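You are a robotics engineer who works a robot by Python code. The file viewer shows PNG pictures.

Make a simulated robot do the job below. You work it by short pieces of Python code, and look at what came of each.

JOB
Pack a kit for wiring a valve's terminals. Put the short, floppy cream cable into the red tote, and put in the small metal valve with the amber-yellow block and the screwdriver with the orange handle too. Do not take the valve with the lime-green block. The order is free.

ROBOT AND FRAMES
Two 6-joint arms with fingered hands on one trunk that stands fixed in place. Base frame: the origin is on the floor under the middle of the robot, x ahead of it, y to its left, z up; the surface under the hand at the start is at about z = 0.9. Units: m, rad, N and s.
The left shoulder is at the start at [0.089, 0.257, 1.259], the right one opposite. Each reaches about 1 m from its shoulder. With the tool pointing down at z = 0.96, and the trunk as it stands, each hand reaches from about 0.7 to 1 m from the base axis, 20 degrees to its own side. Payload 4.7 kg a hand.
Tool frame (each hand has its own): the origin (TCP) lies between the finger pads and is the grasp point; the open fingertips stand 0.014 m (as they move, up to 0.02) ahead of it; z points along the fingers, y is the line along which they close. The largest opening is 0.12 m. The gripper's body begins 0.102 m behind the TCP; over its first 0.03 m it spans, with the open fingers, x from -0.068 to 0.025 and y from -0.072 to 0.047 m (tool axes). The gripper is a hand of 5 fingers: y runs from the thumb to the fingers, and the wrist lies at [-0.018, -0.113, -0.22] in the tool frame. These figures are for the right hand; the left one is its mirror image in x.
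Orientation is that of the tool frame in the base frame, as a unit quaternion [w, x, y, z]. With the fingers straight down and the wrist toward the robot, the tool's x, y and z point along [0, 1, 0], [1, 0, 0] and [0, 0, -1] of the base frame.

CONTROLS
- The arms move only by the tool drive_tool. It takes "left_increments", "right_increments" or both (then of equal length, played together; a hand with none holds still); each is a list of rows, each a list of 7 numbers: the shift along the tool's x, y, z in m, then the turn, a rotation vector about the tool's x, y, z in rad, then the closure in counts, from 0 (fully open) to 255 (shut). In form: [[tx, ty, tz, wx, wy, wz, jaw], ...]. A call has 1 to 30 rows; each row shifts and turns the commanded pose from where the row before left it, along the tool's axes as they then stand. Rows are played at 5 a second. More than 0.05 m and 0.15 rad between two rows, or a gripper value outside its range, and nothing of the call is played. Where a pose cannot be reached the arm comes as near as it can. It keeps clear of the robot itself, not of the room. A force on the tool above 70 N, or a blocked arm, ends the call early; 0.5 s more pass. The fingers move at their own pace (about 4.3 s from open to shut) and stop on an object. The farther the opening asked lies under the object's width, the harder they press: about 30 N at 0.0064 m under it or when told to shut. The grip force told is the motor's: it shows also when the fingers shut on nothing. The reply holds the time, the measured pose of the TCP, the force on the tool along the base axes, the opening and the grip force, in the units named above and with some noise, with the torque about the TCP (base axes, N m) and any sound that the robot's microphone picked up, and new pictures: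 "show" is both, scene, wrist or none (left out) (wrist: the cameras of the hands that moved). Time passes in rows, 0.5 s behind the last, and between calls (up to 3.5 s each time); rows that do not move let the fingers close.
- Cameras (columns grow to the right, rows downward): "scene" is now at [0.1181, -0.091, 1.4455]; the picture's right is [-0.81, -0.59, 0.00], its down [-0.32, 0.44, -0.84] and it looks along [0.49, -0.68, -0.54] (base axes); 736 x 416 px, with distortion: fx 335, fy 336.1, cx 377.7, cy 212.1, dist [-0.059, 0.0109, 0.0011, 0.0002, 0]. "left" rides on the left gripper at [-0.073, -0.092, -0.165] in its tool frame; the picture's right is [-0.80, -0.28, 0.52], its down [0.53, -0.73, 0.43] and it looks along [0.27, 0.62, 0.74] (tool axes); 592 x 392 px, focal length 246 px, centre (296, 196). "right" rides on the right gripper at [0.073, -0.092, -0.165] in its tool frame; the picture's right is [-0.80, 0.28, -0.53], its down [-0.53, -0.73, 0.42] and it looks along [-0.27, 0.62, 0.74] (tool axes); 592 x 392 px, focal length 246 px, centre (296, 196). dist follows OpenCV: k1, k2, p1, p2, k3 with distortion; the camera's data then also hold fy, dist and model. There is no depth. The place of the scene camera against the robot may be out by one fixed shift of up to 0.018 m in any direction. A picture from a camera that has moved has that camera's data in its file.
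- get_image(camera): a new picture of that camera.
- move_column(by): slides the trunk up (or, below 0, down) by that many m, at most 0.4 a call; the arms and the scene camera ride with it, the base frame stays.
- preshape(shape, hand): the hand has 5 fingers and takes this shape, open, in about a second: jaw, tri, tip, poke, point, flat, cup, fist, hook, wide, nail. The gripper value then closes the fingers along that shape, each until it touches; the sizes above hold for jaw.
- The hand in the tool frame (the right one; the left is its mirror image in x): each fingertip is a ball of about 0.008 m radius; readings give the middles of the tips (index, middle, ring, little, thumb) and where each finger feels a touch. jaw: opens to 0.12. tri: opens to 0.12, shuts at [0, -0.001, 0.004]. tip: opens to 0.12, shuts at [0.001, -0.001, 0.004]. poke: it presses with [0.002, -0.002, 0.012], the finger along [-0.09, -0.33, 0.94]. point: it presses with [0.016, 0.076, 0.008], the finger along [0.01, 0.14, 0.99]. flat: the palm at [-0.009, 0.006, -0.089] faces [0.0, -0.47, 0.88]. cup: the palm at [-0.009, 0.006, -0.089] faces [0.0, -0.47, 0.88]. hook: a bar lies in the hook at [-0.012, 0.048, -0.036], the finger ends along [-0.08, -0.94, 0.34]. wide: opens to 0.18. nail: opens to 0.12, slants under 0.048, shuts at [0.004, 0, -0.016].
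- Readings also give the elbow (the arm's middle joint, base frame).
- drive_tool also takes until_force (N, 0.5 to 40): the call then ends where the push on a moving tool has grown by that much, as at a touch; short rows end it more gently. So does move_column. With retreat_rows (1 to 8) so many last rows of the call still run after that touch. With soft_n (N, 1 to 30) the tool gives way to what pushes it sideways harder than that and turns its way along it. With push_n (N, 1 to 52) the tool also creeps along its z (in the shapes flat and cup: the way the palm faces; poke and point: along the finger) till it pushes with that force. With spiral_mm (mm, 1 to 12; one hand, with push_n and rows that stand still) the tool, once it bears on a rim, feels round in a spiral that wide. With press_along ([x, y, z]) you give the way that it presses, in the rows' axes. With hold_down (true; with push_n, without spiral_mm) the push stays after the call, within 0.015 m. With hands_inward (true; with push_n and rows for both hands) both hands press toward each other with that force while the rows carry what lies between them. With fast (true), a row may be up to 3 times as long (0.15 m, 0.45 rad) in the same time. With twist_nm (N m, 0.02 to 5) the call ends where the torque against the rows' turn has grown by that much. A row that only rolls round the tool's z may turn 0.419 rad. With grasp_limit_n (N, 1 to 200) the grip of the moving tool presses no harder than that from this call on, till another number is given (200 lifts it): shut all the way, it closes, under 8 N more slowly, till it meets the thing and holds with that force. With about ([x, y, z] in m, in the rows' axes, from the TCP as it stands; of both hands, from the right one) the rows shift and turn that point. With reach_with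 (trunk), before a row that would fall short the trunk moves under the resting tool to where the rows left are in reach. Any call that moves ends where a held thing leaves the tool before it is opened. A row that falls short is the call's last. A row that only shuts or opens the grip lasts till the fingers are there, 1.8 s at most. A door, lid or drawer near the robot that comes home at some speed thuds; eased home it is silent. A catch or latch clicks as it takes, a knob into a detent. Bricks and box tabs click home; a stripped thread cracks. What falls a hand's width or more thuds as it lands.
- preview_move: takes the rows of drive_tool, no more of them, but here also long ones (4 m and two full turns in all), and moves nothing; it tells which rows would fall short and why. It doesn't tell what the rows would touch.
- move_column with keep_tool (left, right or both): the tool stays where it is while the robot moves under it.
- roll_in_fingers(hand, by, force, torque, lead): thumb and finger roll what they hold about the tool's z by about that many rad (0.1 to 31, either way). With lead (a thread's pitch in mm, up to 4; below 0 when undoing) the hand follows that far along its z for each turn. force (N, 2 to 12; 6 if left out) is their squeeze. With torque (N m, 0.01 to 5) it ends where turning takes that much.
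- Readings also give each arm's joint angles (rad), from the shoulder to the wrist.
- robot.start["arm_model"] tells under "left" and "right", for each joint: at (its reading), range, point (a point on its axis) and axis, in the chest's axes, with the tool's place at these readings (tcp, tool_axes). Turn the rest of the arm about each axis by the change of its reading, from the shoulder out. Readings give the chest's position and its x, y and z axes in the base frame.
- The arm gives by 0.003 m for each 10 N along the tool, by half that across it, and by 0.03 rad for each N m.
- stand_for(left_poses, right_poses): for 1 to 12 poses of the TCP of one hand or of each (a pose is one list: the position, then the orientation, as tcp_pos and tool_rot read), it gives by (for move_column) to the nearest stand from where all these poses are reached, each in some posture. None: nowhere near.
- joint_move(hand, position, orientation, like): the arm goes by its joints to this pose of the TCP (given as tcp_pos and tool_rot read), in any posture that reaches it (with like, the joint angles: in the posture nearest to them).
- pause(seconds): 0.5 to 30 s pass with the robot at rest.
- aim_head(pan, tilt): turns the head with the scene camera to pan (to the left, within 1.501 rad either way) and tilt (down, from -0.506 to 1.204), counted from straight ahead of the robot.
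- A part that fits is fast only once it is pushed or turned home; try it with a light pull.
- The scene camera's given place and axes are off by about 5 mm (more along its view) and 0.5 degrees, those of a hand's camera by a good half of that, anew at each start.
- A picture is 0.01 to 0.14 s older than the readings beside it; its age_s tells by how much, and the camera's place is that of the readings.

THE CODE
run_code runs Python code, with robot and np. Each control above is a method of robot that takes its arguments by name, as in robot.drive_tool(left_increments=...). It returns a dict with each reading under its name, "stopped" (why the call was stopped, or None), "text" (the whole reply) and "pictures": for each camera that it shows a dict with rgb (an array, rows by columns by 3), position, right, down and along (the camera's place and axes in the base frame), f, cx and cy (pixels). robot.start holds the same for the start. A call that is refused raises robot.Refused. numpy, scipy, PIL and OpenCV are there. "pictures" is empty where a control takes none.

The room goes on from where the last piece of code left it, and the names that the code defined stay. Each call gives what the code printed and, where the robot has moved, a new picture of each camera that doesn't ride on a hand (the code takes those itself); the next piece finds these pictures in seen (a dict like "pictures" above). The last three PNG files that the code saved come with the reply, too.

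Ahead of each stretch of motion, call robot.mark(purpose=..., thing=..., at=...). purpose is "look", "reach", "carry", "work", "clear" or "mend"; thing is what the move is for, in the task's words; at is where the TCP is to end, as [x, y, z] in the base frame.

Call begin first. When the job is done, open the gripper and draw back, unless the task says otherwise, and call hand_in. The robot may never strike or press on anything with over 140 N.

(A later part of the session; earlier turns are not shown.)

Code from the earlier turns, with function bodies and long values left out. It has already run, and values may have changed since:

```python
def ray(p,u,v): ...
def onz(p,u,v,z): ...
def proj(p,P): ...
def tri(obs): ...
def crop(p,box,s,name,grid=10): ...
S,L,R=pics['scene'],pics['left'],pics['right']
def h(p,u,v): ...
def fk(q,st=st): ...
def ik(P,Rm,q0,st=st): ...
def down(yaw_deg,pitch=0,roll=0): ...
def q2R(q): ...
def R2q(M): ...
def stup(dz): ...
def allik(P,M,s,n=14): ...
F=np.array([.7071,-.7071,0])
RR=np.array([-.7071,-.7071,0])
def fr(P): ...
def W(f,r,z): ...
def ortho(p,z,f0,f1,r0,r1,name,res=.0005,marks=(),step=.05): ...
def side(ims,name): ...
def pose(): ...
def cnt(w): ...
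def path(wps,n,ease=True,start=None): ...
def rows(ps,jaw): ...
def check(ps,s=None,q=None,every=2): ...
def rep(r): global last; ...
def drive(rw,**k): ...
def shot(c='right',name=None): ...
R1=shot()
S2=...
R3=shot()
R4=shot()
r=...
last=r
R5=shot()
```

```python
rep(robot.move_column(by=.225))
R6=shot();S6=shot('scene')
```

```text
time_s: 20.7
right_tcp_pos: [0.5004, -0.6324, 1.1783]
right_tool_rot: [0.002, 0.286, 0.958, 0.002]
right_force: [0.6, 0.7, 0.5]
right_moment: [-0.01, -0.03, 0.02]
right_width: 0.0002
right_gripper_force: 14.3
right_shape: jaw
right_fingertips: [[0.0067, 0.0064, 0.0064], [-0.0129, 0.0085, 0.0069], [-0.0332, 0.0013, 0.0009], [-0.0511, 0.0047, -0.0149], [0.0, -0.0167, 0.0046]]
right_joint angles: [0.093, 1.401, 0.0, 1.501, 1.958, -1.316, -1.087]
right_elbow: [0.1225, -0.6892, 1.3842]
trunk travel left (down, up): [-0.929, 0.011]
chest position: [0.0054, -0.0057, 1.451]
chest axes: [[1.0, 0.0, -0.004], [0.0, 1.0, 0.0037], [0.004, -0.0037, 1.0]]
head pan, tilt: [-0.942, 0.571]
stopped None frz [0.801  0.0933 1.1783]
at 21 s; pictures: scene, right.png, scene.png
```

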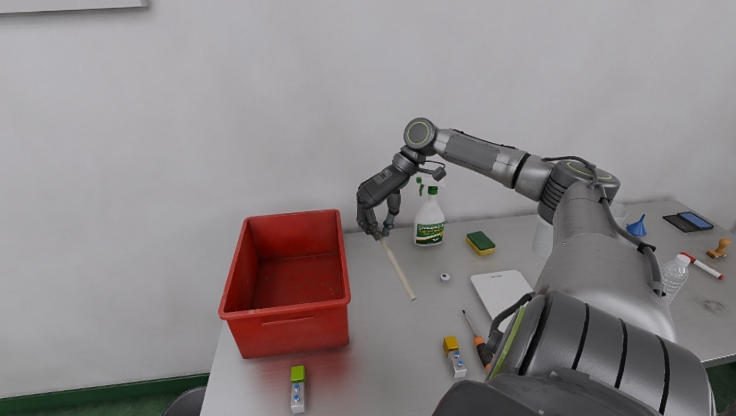

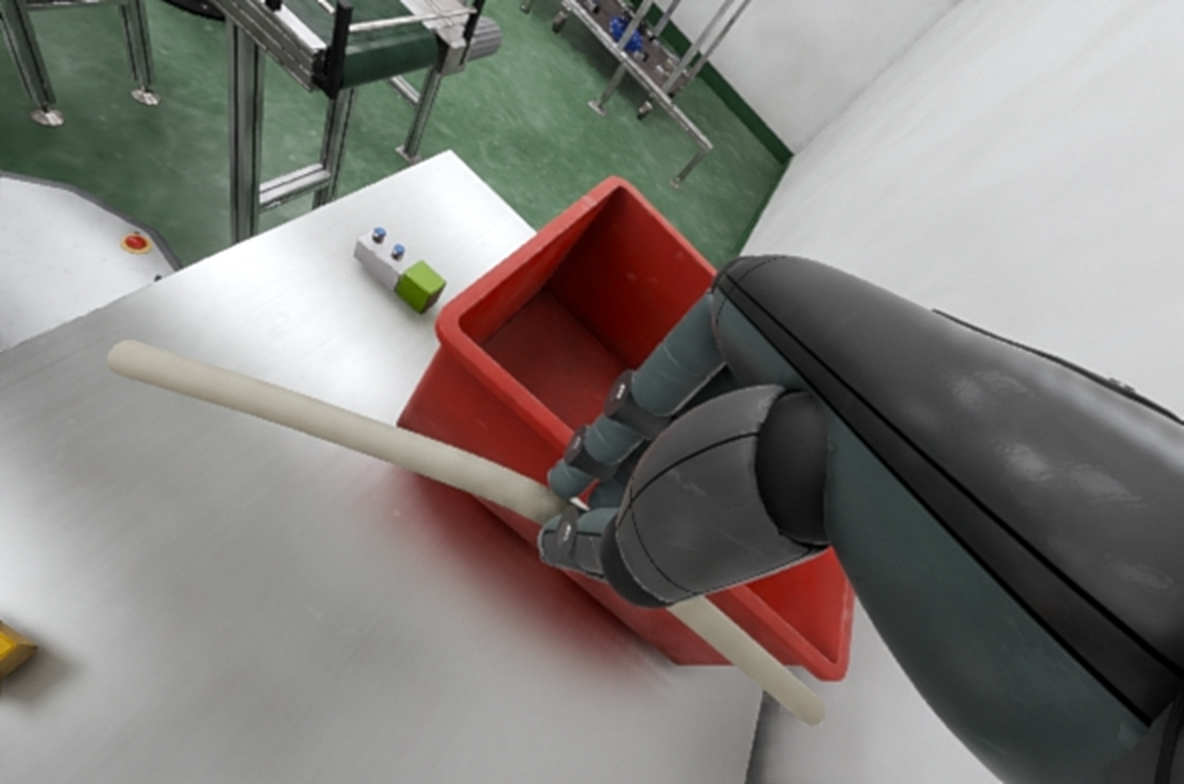

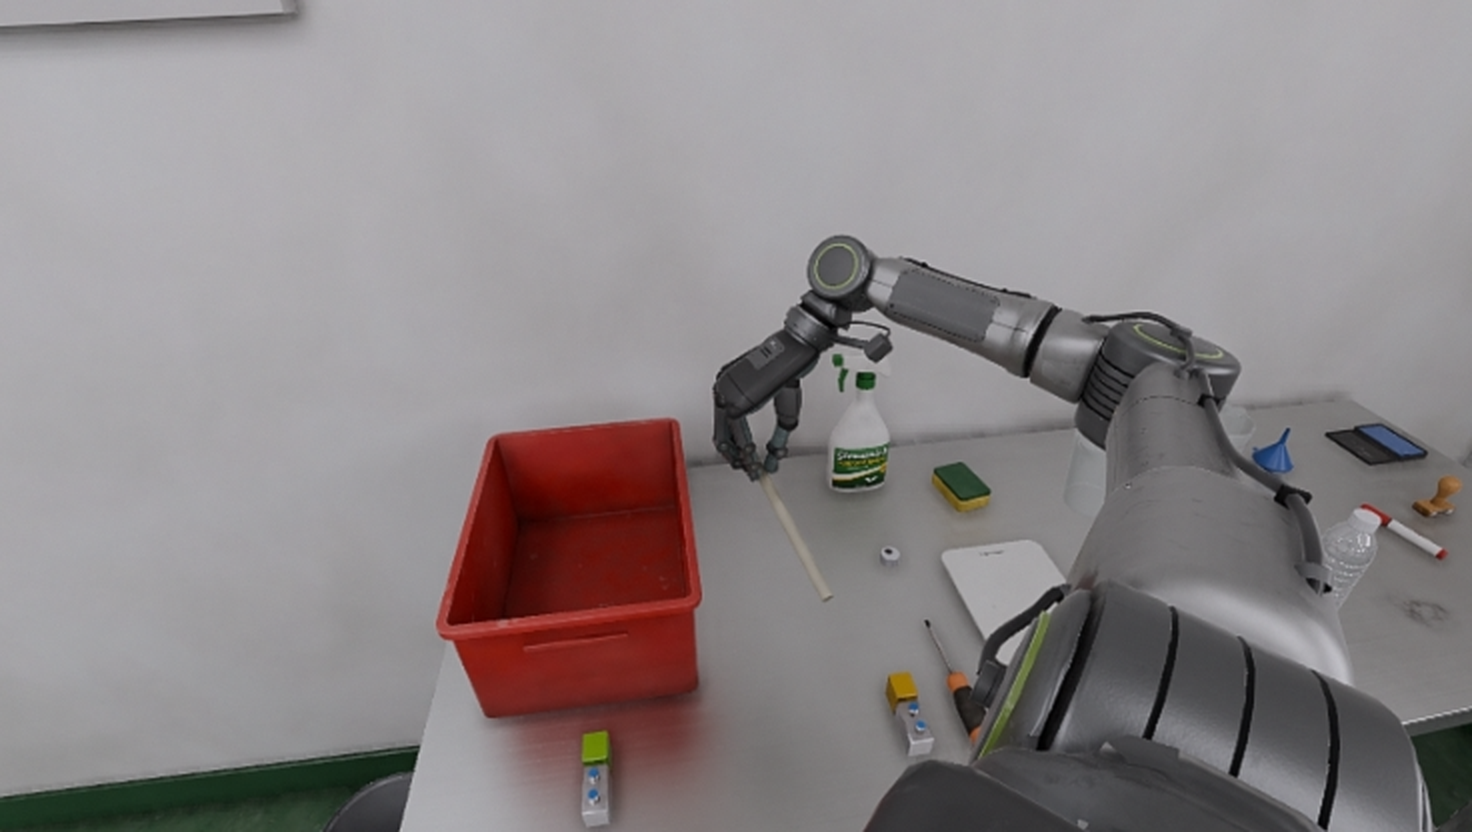

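```python
X,e=tri([h(S6,827,597),h(R6,117,357)]);print(fr(X),e)
p,M=pose();G=p+M@np.array([0,-.005,.015]);print('near',M.T@(X-p),np.linalg.norm(X-G))
o,d=ray(*h(R6,817,715))
for t in np.arange(.30,.38,.01):
    Y=o+d*t;print(round(t,2),fr(Y),M.T@(Y-p),round(np.linalg.norm(Y-G),3),proj(S6,Y)*2)
print('flat ends',fr(onz(*h(R3,14,288),.908)),fr(onz(*h(R3,845,768),.908)))
side([ortho(q,.905,.62,1.12,-.34,.06,None,.0008) for q in (S6,R,R6)],'a.png')
side([ortho(q,1.08,.62,1.12,-.34,.06,None,.0008) for q in (S6,R,R6)],'b.png')
```

```text
[0.6353 0.142  1.1211] [0.0059, 0.0059]
near [ 0.1723 -0.0142  0.0567] 0.17753505508668485
0.3 [0.9595 0.0905 1.1631] [-0.1557 -0.0296  0.0155] 0.158 [[742.3985 411.241 ]]
0.31 [0.9666 0.0868 1.1571] [-0.1634 -0.0275  0.0215] 0.165 [[739.2535 412.4272]]
0.32 [0.9737 0.0832 1.1511] [-0.1711 -0.0254  0.0276] 0.173 [[736.1645 413.5924]]
0.33 [0.9808 0.0795 1.145 ] [-0.1787 -0.0233  0.0336] 0.181 [[733.1299 414.7371]]
0.34 [0.9879 0.0759 1.139 ] [-0.1864 -0.0212  0.0397] 0.189 [[730.1483 415.8619]]
0.35 [0.995  0.0722 1.133 ] [-0.1941 -0.0191  0.0457] 0.197 [[727.2185 416.9673]]
0.36 [1.0021 0.0686 1.127 ] [-0.2018 -0.017   0.0518] 0.205 [[724.339  418.0537]]
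0.37 [1.0092 0.0649 1.1209] [-0.2094 -0.0149  0.0579] 0.214 [[721.5086 419.1217]]
0.38 [1.0163 0.0613 1.1149] [-0.2171 -0.0128  0.0639] 0.223 [[718.7261 420.1717]]
flat ends [0.6269 0.1592 0.908 ] [0.9747 0.1036 0.908 ]
at 21 s; pictures: a.png, b.png
```

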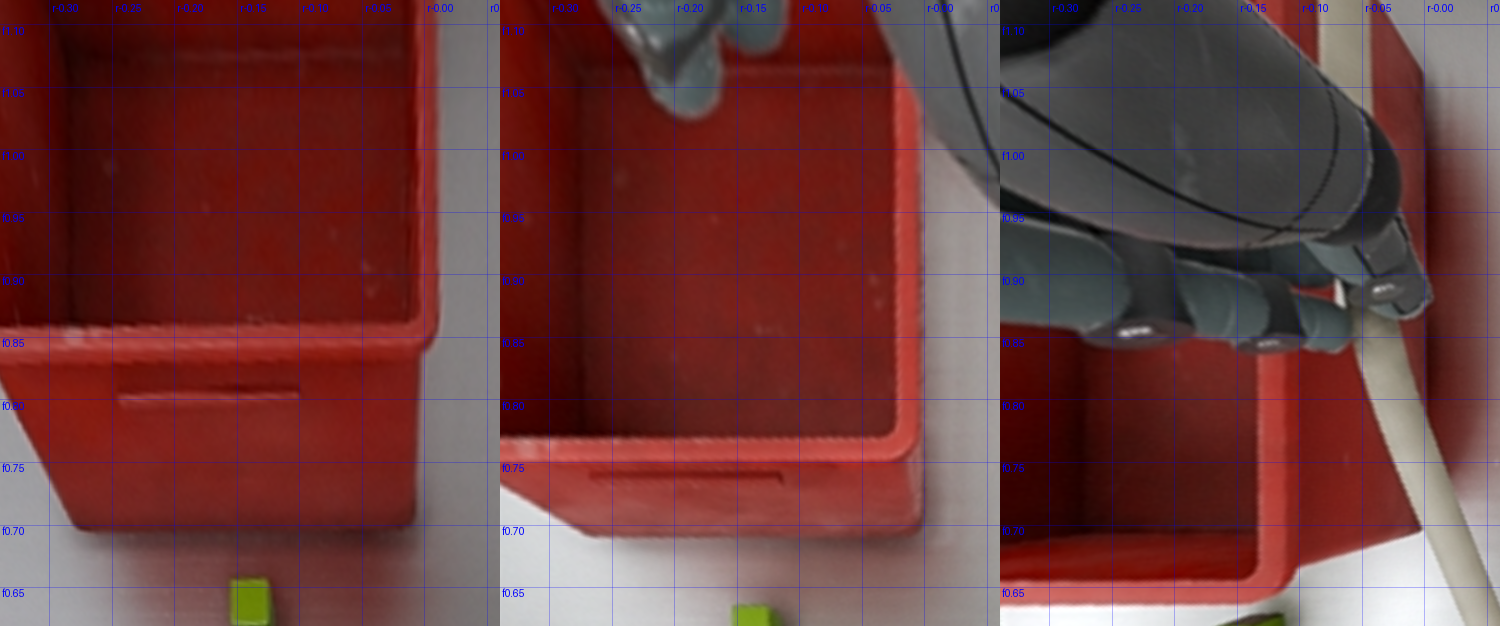

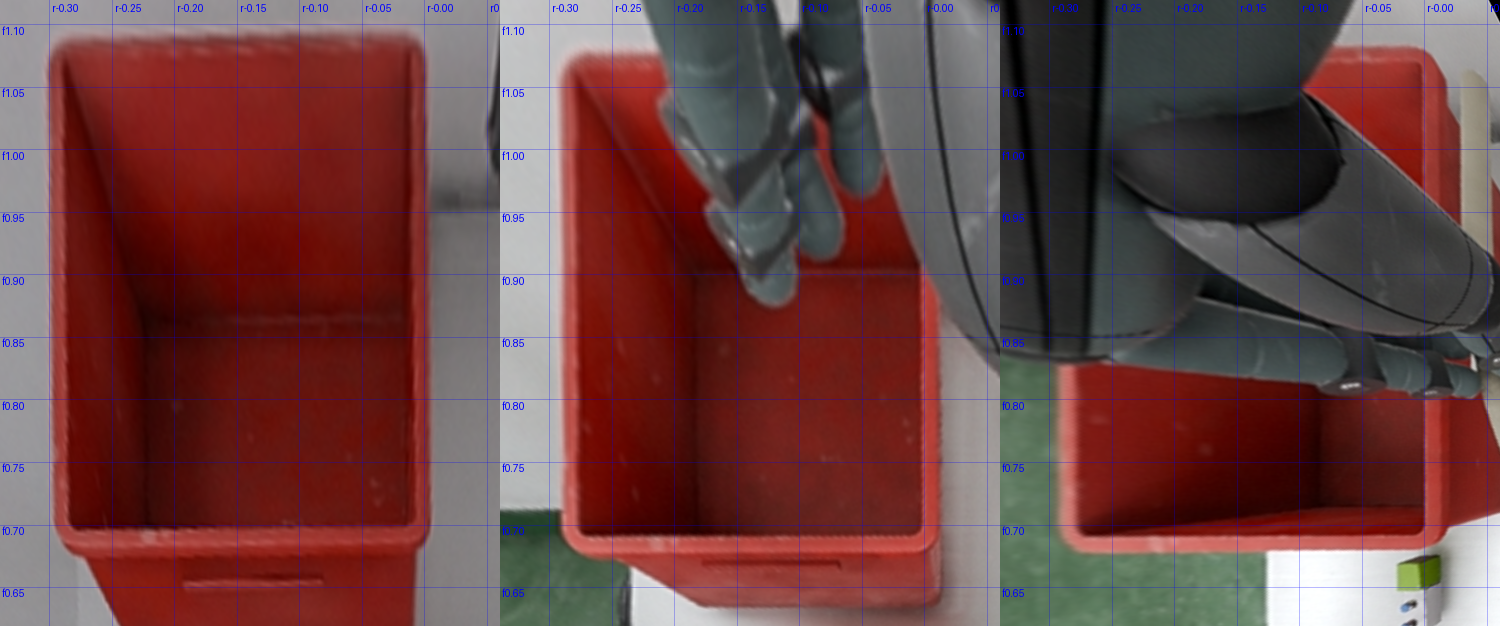

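```python
ps=path([(W(.835,0.0,1.195),down(59)),(W(.868,-.13,1.192),down(62)),(W(.874,-.185,1.16),down(63))],16)
q=check(ps,every=8)
ps2=path([(W(.874,-.185,.92),down(63))],10,start=ps[-1]);check(ps2,q=q,every=5)
rw=rows(ps,255)
pv=robot.preview_move(right_increments=rw+rows(ps2,255))['text'];print(pv)
if pv.startswith('every row'):
    robot.mark(purpose='carry',thing='cream cable',at=W(.874,-.185,.925).tolist())
    drive(rw);R7=shot();S7=shot('scene')
```

```text
0 [0.801 0.093 1.178] [ 0.12  1.38  0.    1.48  1.94 -1.34 -1.09] err 0.0 el [0.58 0.39 1.37] wr [0.84 0.2  1.4 ]
8 [ 0.849 -0.047  1.195] [ 0.6   1.03  0.    1.24  1.53 -1.66 -1.02] err 0.0 el [0.64 0.23 1.31] wr [0.9  0.06 1.41]
16 [ 0.874 -0.185  1.16 ] [ 0.89  0.76  0.    0.88  1.22 -1.67 -1.18] err 0.0 el [0.65 0.07 1.31] wr [ 0.93 -0.08  1.38]
max step 0.0243726524307073 0.009818580521415212
0 [ 0.874 -0.185  1.16 ] [ 0.89  0.76  0.    0.88  1.22 -1.67 -1.18] err 0.0 el [0.65 0.07 1.31] wr [ 0.93 -0.08  1.38]
5 [ 0.874 -0.185  1.04 ] [ 0.84  0.67  0.    0.66  1.17 -1.5  -1.4 ] err 0.0 el [0.63 0.06 1.27] wr [ 0.93 -0.08  1.26]
8 [ 0.874 -0.185  0.955] [ 0.96  0.61  0.    0.17  1.16 -1.31 -1.73] err 0.004 el [0.63 0.01 1.3 ] wr [ 0.92 -0.08  1.18]
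9 [ 0.874 -0.185  0.934] [ 0.94  0.6   0.    0.17  1.17 -1.27 -1.75] err 0.01 el [0.63 0.01 1.29] wr [ 0.91 -0.08  1.16]
10 [ 0.874 -0.185  0.92 ] [ 0.92  0.59  0.    0.17  1.17 -1.25 -1.76] err 0.015 el [0.62 0.01 1.28] wr [ 0.91 -0.08  1.15]
max step 0.030336000000000148 5.212837657994488e-20
right hand would fall short: row 25, 26 (row 25: the arm is stretched; short by 0.02 m and 0.0 rad; the last pose is in reach with the trunk moved by -0.05 m; with reach_with the robot looks for a place from which the rows are in reach)
right fingertips at the last pose, as now bent (base frame): [[0.745, -0.476, 0.915], [0.763, -0.484, 0.914], [0.778, -0.498, 0.92], [0.795, -0.505, 0.936], [0.74, -0.501, 0.916]]
at 21 s; pictures: scene
```

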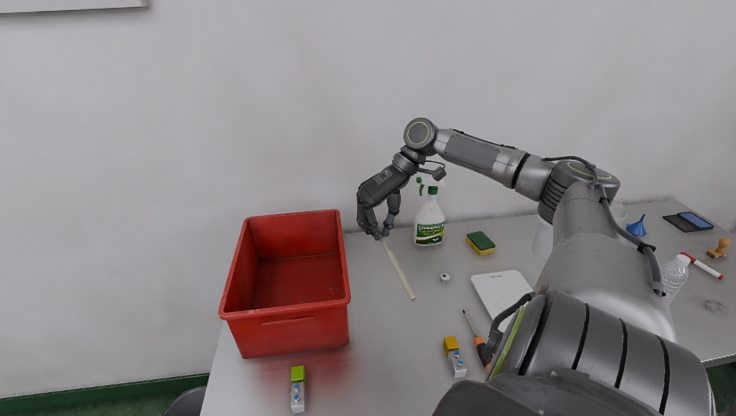

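```python
ps=path([(W(.835,0.0,1.195),down(47)),(W(.876,-.135,1.192),down(33)),(W(.886,-.192,1.16),down(29))],17)
q=check(ps,every=8)
ps2=path([(W(.886,-.192,.915),down(29))],10,start=ps[-1]);check(ps2,q=q,every=5)
rw=rows(ps,255)
pv=robot.preview_move(right_increments=rw+rows(ps2,255))['text'];print(pv)
if pv.startswith('every row'):
    robot.mark(purpose='carry',thing='cream cable',at=W(.886,-.192,.925).tolist())
    drive(rw);R7=shot();S7=shot('scene')
```

```text
0 [0.801 0.093 1.178] [ 0.12  1.38  0.    1.48  1.94 -1.34 -1.09] err 0.0 el [0.58 0.39 1.37] wr [0.84 0.2  1.4 ]
8 [ 0.848 -0.039  1.195] [ 0.48  1.1   0.    1.41  1.49 -1.46 -0.68] err 0.0 el [0.62 0.27 1.31] wr [0.86 0.07 1.42]
16 [ 0.885 -0.183  1.167] [ 0.73  0.79  0.    1.22  1.04 -1.45 -0.5 ] err 0.0 el [0.63 0.12 1.27] wr [ 0.87 -0.07  1.39]
17 [ 0.886 -0.192  1.16 ] [ 0.74  0.77  0.    1.21  1.02 -1.44 -0.5 ] err 0.0 el [0.63 0.11 1.26] wr [ 0.87 -0.08  1.38]
max step 0.023364022626040835 0.042830574572165186
0 [ 0.886 -0.192  1.16 ] [ 0.74  0.77  0.    1.21  1.02 -1.44 -0.5 ] err 0.0 el [0.63 0.11 1.26] wr [ 0.87 -0.08  1.38]
5 [ 0.886 -0.192  1.038] [ 0.65  0.67  0.    1.05  0.98 -1.25 -0.65] err 0.0 el [0.6  0.11 1.22] wr [ 0.87 -0.08  1.26]
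10 [ 0.886 -0.192  0.915] [ 0.67  0.57  0.    0.7   1.02 -1.02 -0.93] err 0.0 el [0.59 0.07 1.2 ] wr [ 0.87 -0.08  1.14]
max step 0.030968000000000107 5.203122324772897e-17
every row is in reach
right fingertips at the last pose, as now bent (base frame): [[0.764, -0.48, 0.91], [0.774, -0.497, 0.909], [0.779, -0.517, 0.915], [0.789, -0.532, 0.931], [0.746, -0.497, 0.911]]
time_s: 24.6
right_tcp_pos: [0.7608, -0.4888, 1.1605]
right_tool_rot: [0.0, 0.505, 0.863, 0.0]
right_force: [0.3, -0.8, -1.0]
right_moment: [0.02, -0.04, 0.0]
right_width: 0.0002
right_gripper_force: 14.0
right_shape: jaw
right_fingertips: [[0.0067, 0.0064, 0.0064], [-0.0129, 0.0085, 0.0069], [-0.0332, 0.0013, 0.0009], [-0.0511, 0.0047, -0.0149], [0.0, -0.0167, 0.0046]]
right_joint angles: [0.726, 0.775, 0.0, 1.246, 1.026, -1.454, -0.476]
right_elbow: [0.359, -0.5279, 1.2627]
right joints allow a turn about the tool's z of: [1.92, -0.873]
trunk travel left (down, up): [-0.929, 0.011]
chest position: [0.0079, -0.0037, 1.4525]
chest axes: [[1.0, 0.0, -0.0053], [0.0, 1.0, 0.0026], [0.0053, -0.0026, 1.0]]
head pan, tilt: [-0.942, 0.571]
stopped None frz [ 0.8836 -0.1923  1.1605]
at 25 s; pictures: scene, right.png, scene.png
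```

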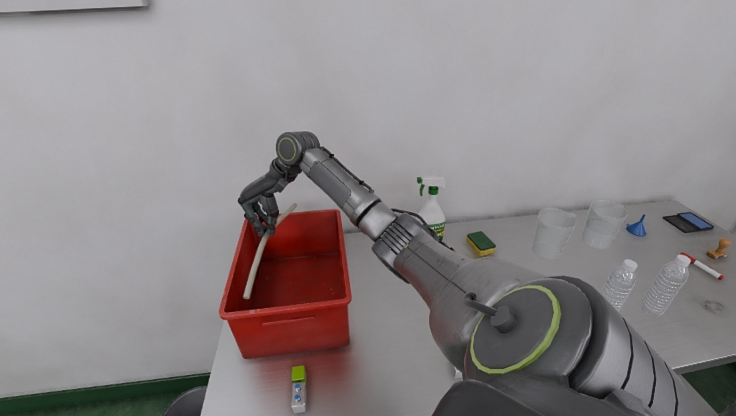

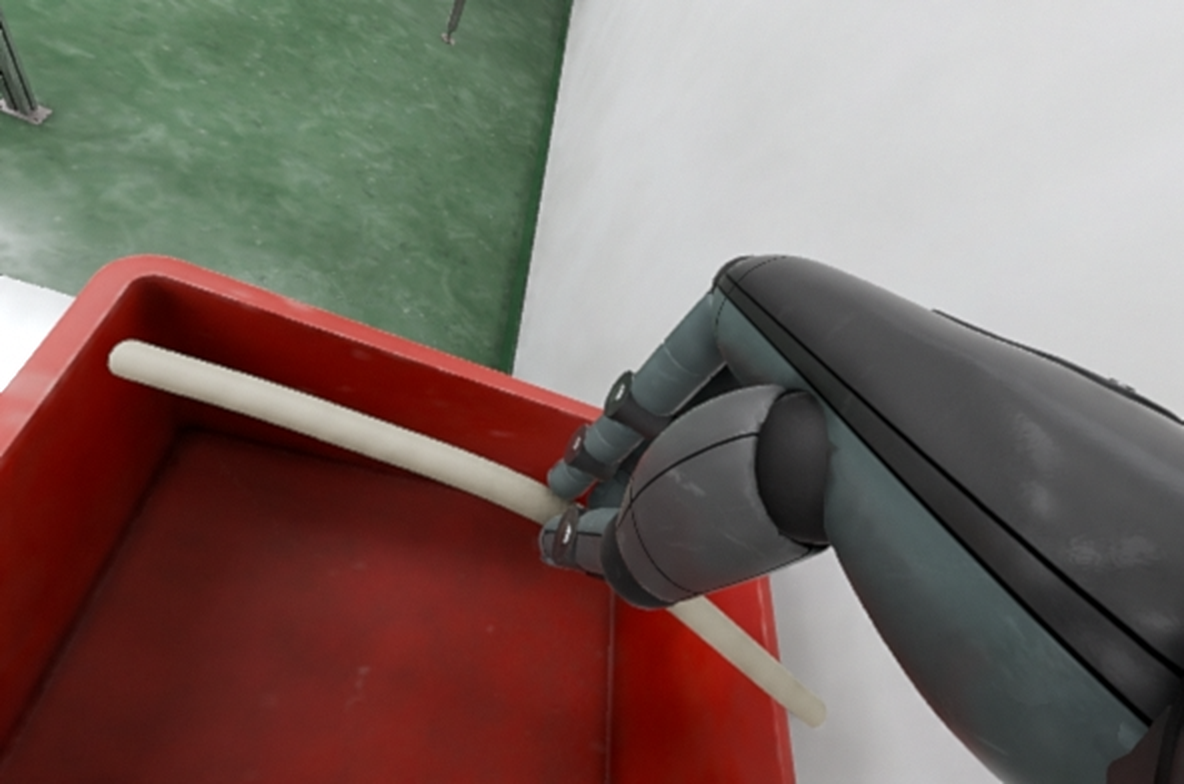

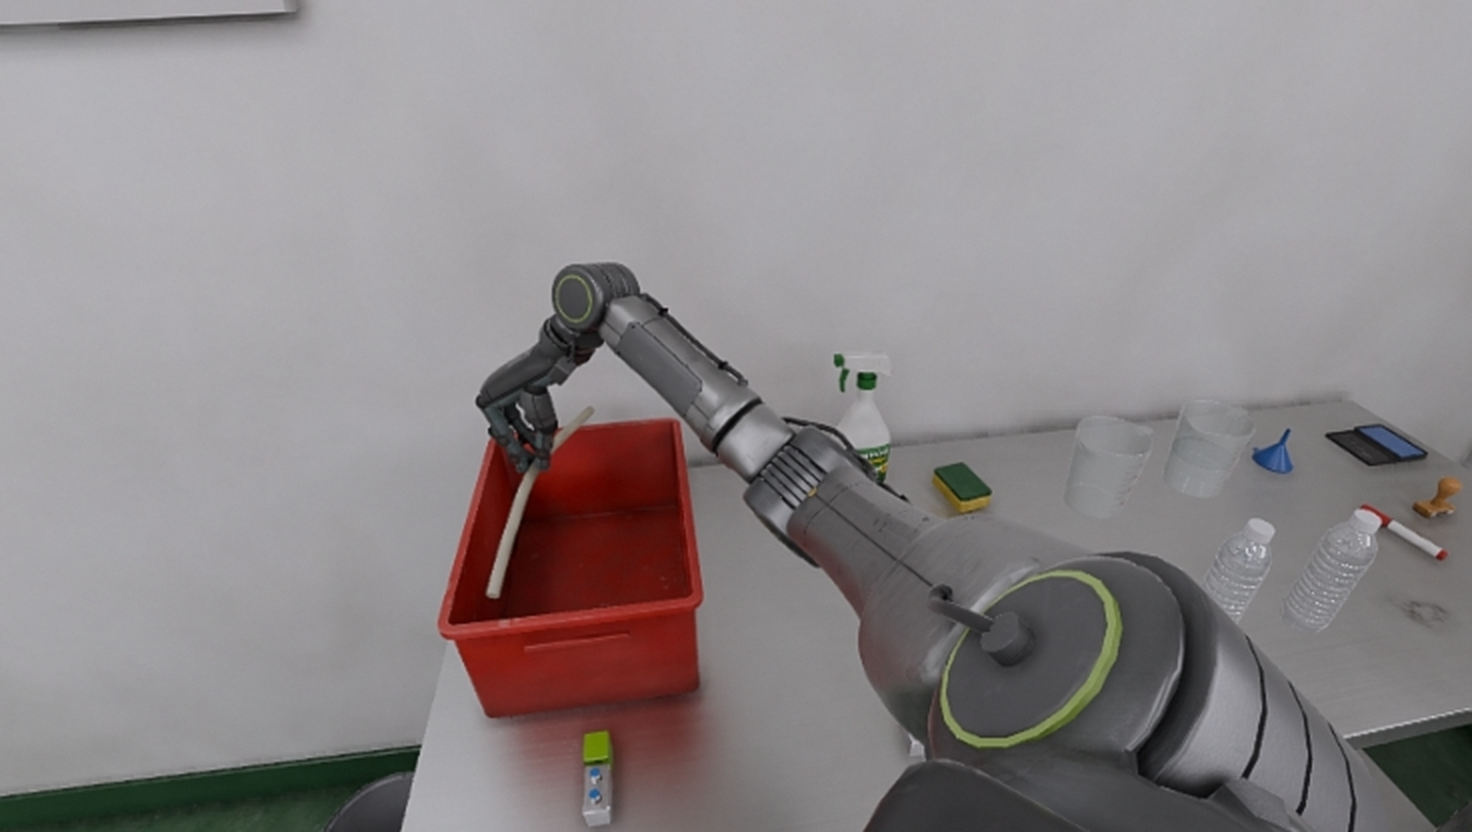

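```python
def Sc(p):
    q=dict(p);q['position']=np.array(p['position'])+.009*RR-.003*F;return q
A,e=tri([h(Sc(S7),493,596),h(R7,113,357)]);print(fr(A),e)
B,e=tri([h(Sc(S7),592,409),h(R7,820,718)]);print(fr(B),e)
side([ortho(R7,z,.62,1.12,-.34,.06,None,.0007,marks=[A,B,pose()[0]]) for z in (1.08,.905)],'a.png')
```

```text
[ 0.7081 -0.2221  1.1027] [0.0005, 0.0005]
[ 1.0217 -0.1205  1.1485] [0.0002, 0.0002]
at 25 s; pictures: a.png
```

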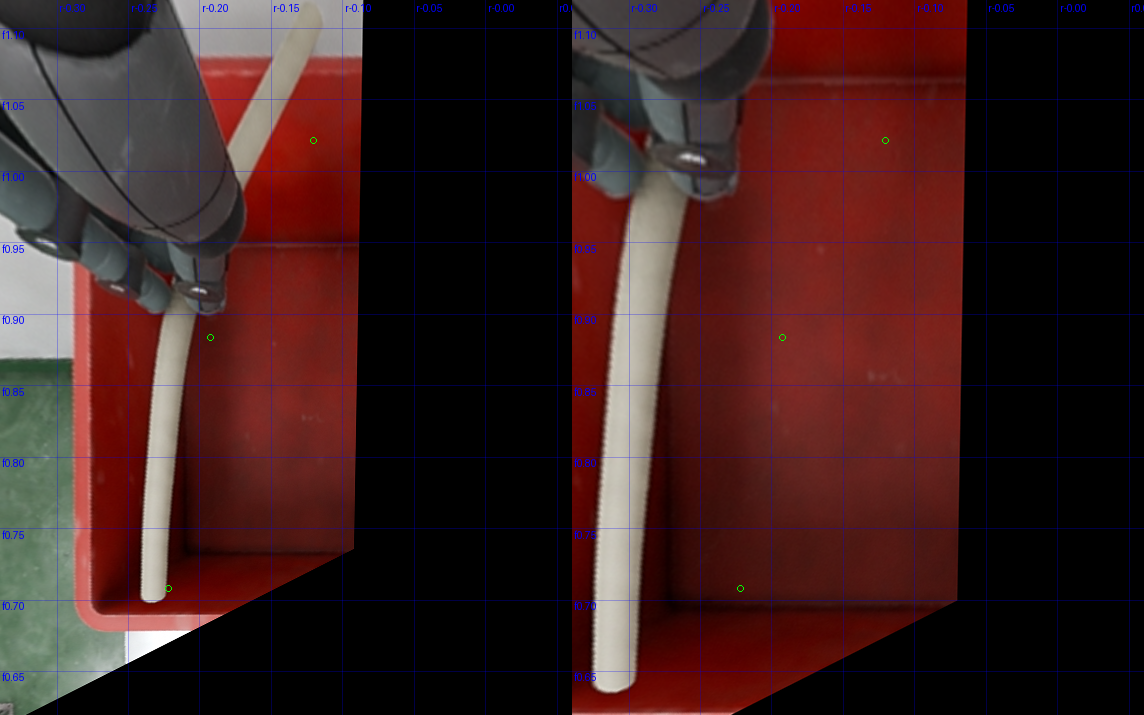

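```python
robot.mark(purpose='carry',thing='cream cable',at=W(.899,-.19,.925).tolist())
ps=path([(W(.896,-.19,1.09),down(29)),(W(.899,-.19,.945),down(29))],12)
rw=rows(ps,255);tail=[[0,0,.004,0,0,0,255]]*7
pv=robot.preview_move(right_increments=rw+tail)['text'];print(pv)
if pv.startswith('every row'):
    r=drive(rw)
    if not r['stopped'] and np.linalg.norm(r['right_force'])<3: drive(tail,until_force=2.5)
    R8=shot();S8=shot('scene')
```

```text
every row is in reach
right fingertips at the last pose, as now bent (base frame): [[0.773, -0.492, 0.912], [0.783, -0.509, 0.911], [0.788, -0.529, 0.917], [0.798, -0.544, 0.933], [0.755, -0.51, 0.913]]
time_s: 27.5
right_tcp_pos: [0.7704, -0.5017, 0.9473]
right_tool_rot: [0.002, 0.509, 0.861, -0.002]
right_force: [0.5, -0.6, -0.5]
right_moment: [0.06, 0.01, -0.06]
right_width: 0.0002
right_gripper_force: 13.7
right_shape: jaw
right_fingertips: [[0.0061, 0.0073, 0.006], [-0.0129, 0.0085, 0.0069], [-0.0327, 0.0014, 0.0007], [-0.0511, 0.0047, -0.0149], [0.0, -0.0167, 0.0046]]
right_joint angles: [0.67, 0.606, 0.0, 0.78, 1.005, -1.079, -0.867]
right_elbow: [0.363, -0.4789, 1.2082]
right joints allow a turn about the tool's z of: [2.269, -0.175]
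trunk travel left (down, up): [-0.929, 0.011]
chest position: [0.0077, -0.0037, 1.4525]
chest axes: [[1.0, 0.0, -0.0051], [0.0, 1.0, 0.0026], [0.0051, -0.0026, 1.0]]
head pan, tilt: [-0.942, 0.571]
stopped None frz [ 0.8995 -0.19    0.9473]
time_s: 29.5
right_tcp_pos: [0.7739, -0.5018, 0.9238]
right_tool_rot: [0.002, 0.509, 0.861, -0.002]
right_force: [0.4, 0.2, 1.4]
right_moment: [0.07, 0.02, 0.02]
right_width: 0.0002
right_gripper_force: 14.4
right_shape: jaw
right_fingertips: [[0.0061, 0.0073, 0.006], [-0.0129, 0.0075, 0.0068], [-0.0327, 0.0014, 0.0007], [-0.0511, 0.0047, -0.0149], [0.0, -0.0167, 0.0046]]
right_joint angles: [0.689, 0.588, 0.0, 0.686, 1.023, -1.031, -0.935]
right_elbow: [0.3705, -0.4714, 1.21]
right joints allow a turn about the tool's z of: [2.094, -0.175]
trunk travel left (down, up): [-0.928, 0.012]
chest position: [0.0081, -0.0039, 1.4525]
chest axes: [[1.0, 0.0001, -0.0054], [0.0, 1.0, 0.0028], [0.0054, -0.0028, 1.0]]
head pan, tilt: [-0.942, 0.571]
stopped in row 7 (right hand): the force on the tool changed by as much as was asked; the commanded pose now lies on the row's line, as far along as the tool got
stopped stopped in row 7 (right hand): the force on the tool changed by as much as was asked; the commanded pose now lies on the row's line, as far along as the tool got frz [ 0.902  -0.1924  0.9238]
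at 30 s; pictures: scene, right.png, scene.png
```

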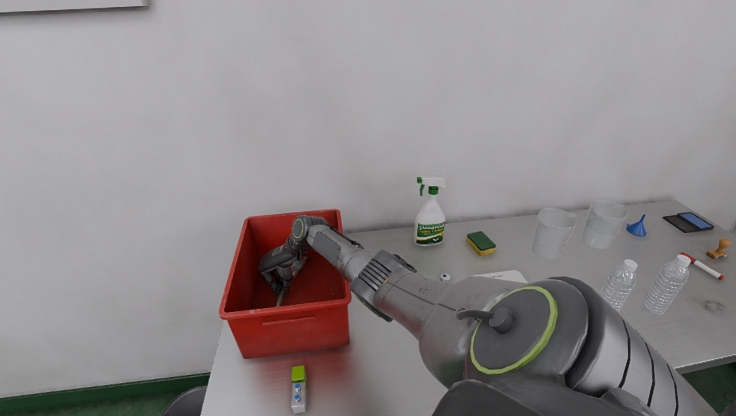

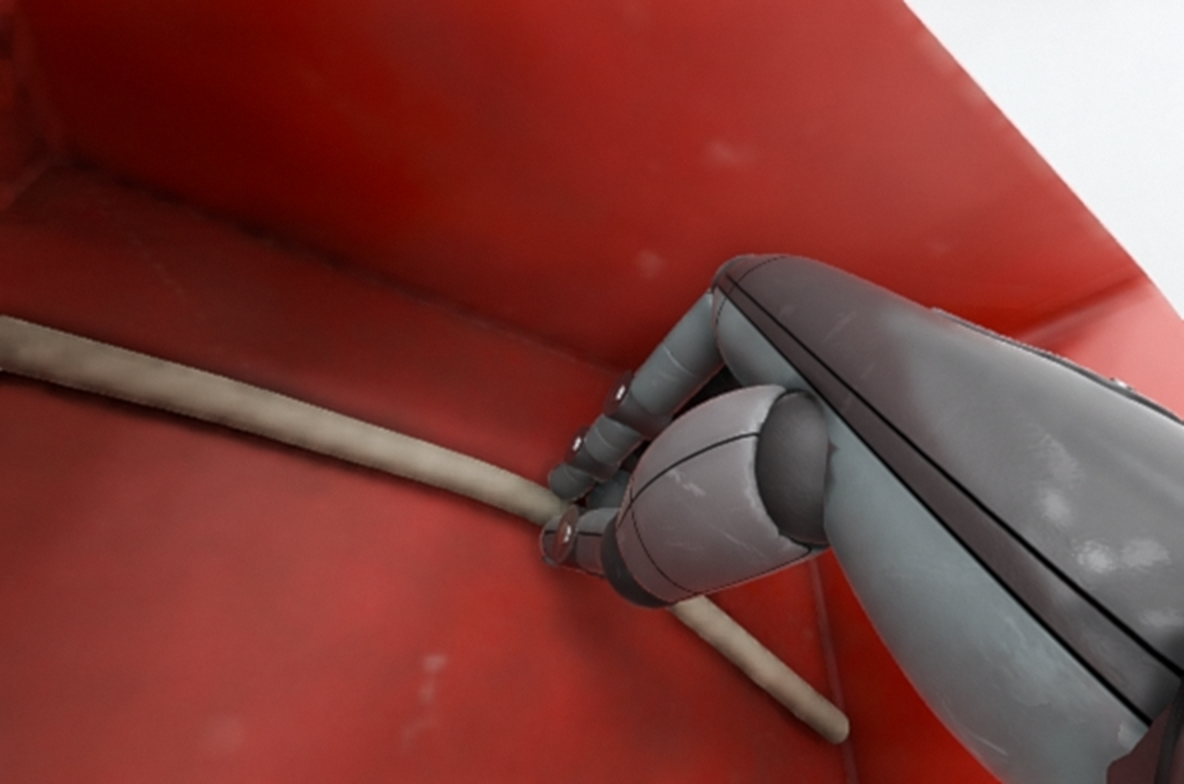

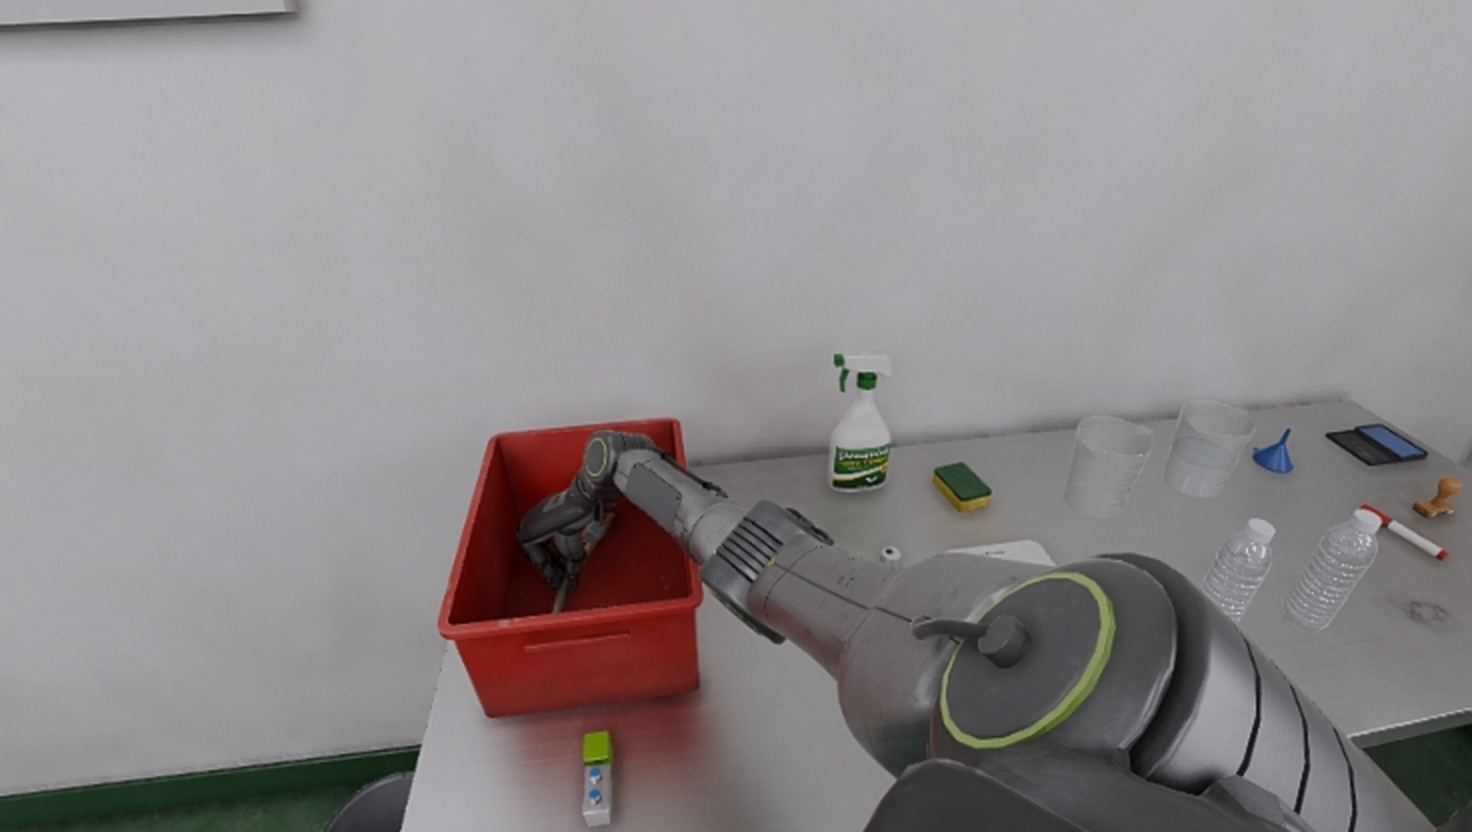

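```python
side([ortho(q,z,.53,.78,.2,.38,None,.0005,step=.02) for q,z in ((Sc(S2),.901),(Sc(S2),.936),(Sc(S6),.936),(R1,.936))],'a.png')
ps_up=path([(W(.897,-.188,.99),down(29)),(W(.875,-.165,1.10),down(31))],7);q=check(ps_up,every=7)
ps=path([(W(.897,-.188,.99),down(29)),(W(.88,-.165,1.10),down(31)),(W(.83,-.05,1.145),down(36)),(W(.76,.09,1.115),down(41)),(W(.67,.21,1.025),down(45)),(W(.605,.253,.975),down(45))],28)
q=check(ps)
print(robot.preview_move(right_increments=rows(ps,100))['text'])
```

```text
0 [ 0.902 -0.192  0.924] [ 0.72  0.58  0.    0.61  1.04 -1.01 -0.98] err 0.0 el [0.6  0.06 1.22] wr [ 0.89 -0.08  1.14]
7 [ 0.875 -0.165  1.1  ] [ 0.62  0.77  0.    1.23  1.07 -1.37 -0.57] err 0.0 el [0.62 0.14 1.23] wr [ 0.86 -0.05  1.32]
max step 0.03262032778365555 0.010389629803461291
0 [ 0.902 -0.192  0.924] [ 0.72  0.58  0.    0.61  1.04 -1.01 -0.98] err 0.0 el [0.6  0.06 1.22] wr [ 0.89 -0.08  1.14]
2 [ 0.9   -0.191  0.954] [ 0.68  0.61  0.    0.76  1.01 -1.08 -0.88] err 0.0 el [0.6  0.08 1.21] wr [ 0.89 -0.08  1.17]
4 [ 0.897 -0.188  0.994] [ 0.66  0.65  0.    0.91  1.   -1.17 -0.77] err 0.0 el [0.6  0.09 1.21] wr [ 0.88 -0.07  1.21]
6 [ 0.891 -0.18   1.048] [ 0.64  0.7   0.    1.06  1.02 -1.27 -0.67] err 0.0 el [0.61 0.12 1.22] wr [ 0.88 -0.07  1.27]
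8 [ 0.881 -0.166  1.098] [ 0.63  0.77  0.    1.2   1.06 -1.36 -0.59] err 0.0 el [0.62 0.14 1.24] wr [ 0.87 -0.05  1.32]
10 [ 0.862 -0.125  1.127] [ 0.55  0.87  0.    1.35  1.18 -1.4  -0.55] err 0.0 el [0.62 0.19 1.25] wr [ 0.86 -0.01  1.35]
12 [ 0.834 -0.06   1.145] [ 0.4   1.03  0.    1.5   1.36 -1.36 -0.53] err 0.0 el [0.61 0.27 1.27] wr [0.83 0.06 1.36]
14 [0.807 0.001 1.14 ] [ 0.22  1.17  0.    1.61  1.53 -1.24 -0.58] err 0.0 el [0.58 0.34 1.3 ] wr [0.81 0.12 1.36]
16 [0.777 0.061 1.125] [-0.01  1.32  0.    1.68  1.72 -1.06 -0.7 ] err 0.0 el [0.56 0.41 1.35] wr [0.79 0.18 1.35]
18 [0.745 0.112 1.105] [-0.25  1.45  0.    1.73  1.92 -0.87 -0.87] err 0.0 el [0.53 0.45 1.4 ] wr [0.76 0.23 1.33]
20 [0.715 0.156 1.073] [-0.45  1.51  0.    1.75  2.08 -0.73 -1.08] err 0.0 el [0.51 0.47 1.43] wr [0.73 0.27 1.29]
22 [0.686 0.193 1.04 ] [-0.58  1.5   0.    1.76  2.17 -0.66 -1.26] err 0.0 el [0.49 0.49 1.43] wr [0.7  0.31 1.26]
24 [0.656 0.222 1.013] [-0.68  1.47  0.    1.77  2.22 -0.61 -1.38] err 0.0 el [0.47 0.5  1.43] wr [0.67 0.34 1.23]
26 [0.628 0.241 0.991] [-0.75  1.42  0.    1.79  2.22 -0.58 -1.45] err 0.0 el [0.45 0.51 1.42] wr [0.65 0.35 1.21]
28 [0.605 0.253 0.975] [-0.79  1.38  0.    1.81  2.19 -0.56 -1.48] err 0.0 el [0.43 0.52 1.41] wr [0.62 0.37 1.2 ]
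max step 0.036996893138720524 0.02355566394591524
every row is in reach
right fingertips at the last pose, as now bent (base frame): [[0.246, -0.599, 0.969], [0.26, -0.612, 0.968], [0.27, -0.631, 0.974], [0.284, -0.641, 0.99], [0.233, -0.62, 0.97]]
at 30 s; pictures: scene, a.png
```

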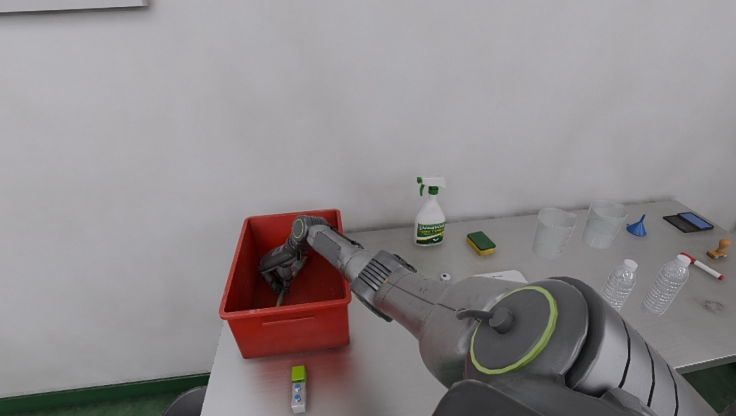

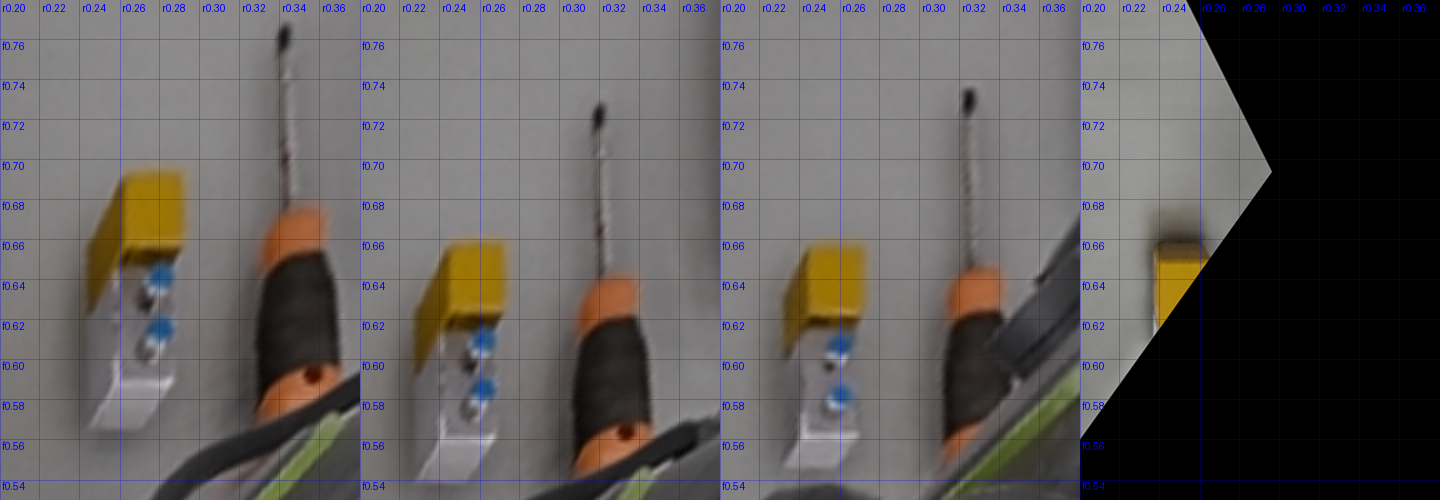

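```python
robot.mark(purpose='clear',thing='cream cable',at=W(.897,-.188,.99).tolist())
ps=path([(W(.897,-.188,.99),down(29))],4)
r=drive([[0,0,0,0,0,0,cnt(.028)]]+rows(ps,cnt(.028)))
R9=shot(name='a.png')
if not r['stopped']:
    robot.mark(purpose='reach',thing='valve with the amber-yellow block',at=W(.605,.254,.92).tolist())
    ps=path([(W(.88,-.165,1.10),down(31)),(W(.83,-.05,1.145),down(36)),(W(.76,.09,1.118),down(41)),(W(.67,.21,1.03),down(44)),(W(.605,.254,.975),down(44))],24)
    drive(rows(ps,[cnt(.035)]*4+[cnt(.058)]*20))
    R10=shot()
    p,M=pose();mk=[p]+list(p+np.array(last['right_fingertips'])@M.T)
    side([ortho(R10,z,.52,.70,.18,.38,None,.0003,marks=mk,step=.02) for z in (.901,.93)],'b.png')
```

```text
time_s: 31.7
right_tcp_pos: [0.7654, -0.5009, 0.9898]
right_tool_rot: [-0.002, 0.505, 0.863, -0.001]
right_force: [0.7, 0.1, -0.5]
right_moment: [0.01, 0.02, 0.03]
right_width: 0.0305
right_gripper_force: 0.0
right_shape: jaw
right_fingertips: [[0.0068, 0.0223, 0.0054], [-0.0121, 0.0229, 0.0045], [-0.0333, 0.0225, 0.0016], [-0.0509, 0.0258, -0.0151], [0.0002, -0.0241, 0.0038]]
right_joint angles: [0.646, 0.644, 0.0, 0.937, 0.997, -1.176, -0.761]
right_elbow: [0.35, -0.4916, 1.2125]
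right joints allow a turn about the tool's z of: [2.443, -0.349]
trunk travel left (down, up): [-0.928, 0.012]
chest position: [0.0074, -0.0037, 1.4525]
chest axes: [[1.0, 0.0, -0.0049], [0.0, 1.0, 0.0026], [0.0049, -0.0026, 1.0]]
head pan, tilt: [-0.942, 0.571]
stopped None frz [ 0.8954 -0.187   0.9898]
time_s: 37.0
right_tcp_pos: [0.2445, -0.6091, 0.974]
right_tool_rot: [0.002, 0.393, 0.92, 0.003]
right_force: [-0.8, 0.5, -0.7]
right_moment: [0.02, 0.01, 0.0]
right_width: 0.0573
right_gripper_force: 0.1
right_shape: jaw
right_fingertips: [[0.0063, 0.0367, 0.0055], [-0.0133, 0.0368, 0.0043], [-0.0326, 0.0381, 0.0001], [-0.0519, 0.0397, -0.0151], [0.0, -0.0389, 0.0028]]
right_joint angles: [-0.819, 1.396, 0.0, 1.819, 2.241, -0.518, -1.506]
right_elbow: [-0.067, -0.6753, 1.4204]
right joints allow a turn about the tool's z of: [0.349, -1.92]
trunk travel left (down, up): [-0.928, 0.012]
chest position: [0.0038, -0.004, 1.4504]
chest axes: [[1.0, 0.0, -0.0024], [0.0, 1.0, 0.0034], [0.0024, -0.0034, 1.0]]
head pan, tilt: [-0.942, 0.571]
stopped None frz [0.6036 0.2578 0.974 ]
at 37 s; pictures: scene, a.png, right.png, b.png
```

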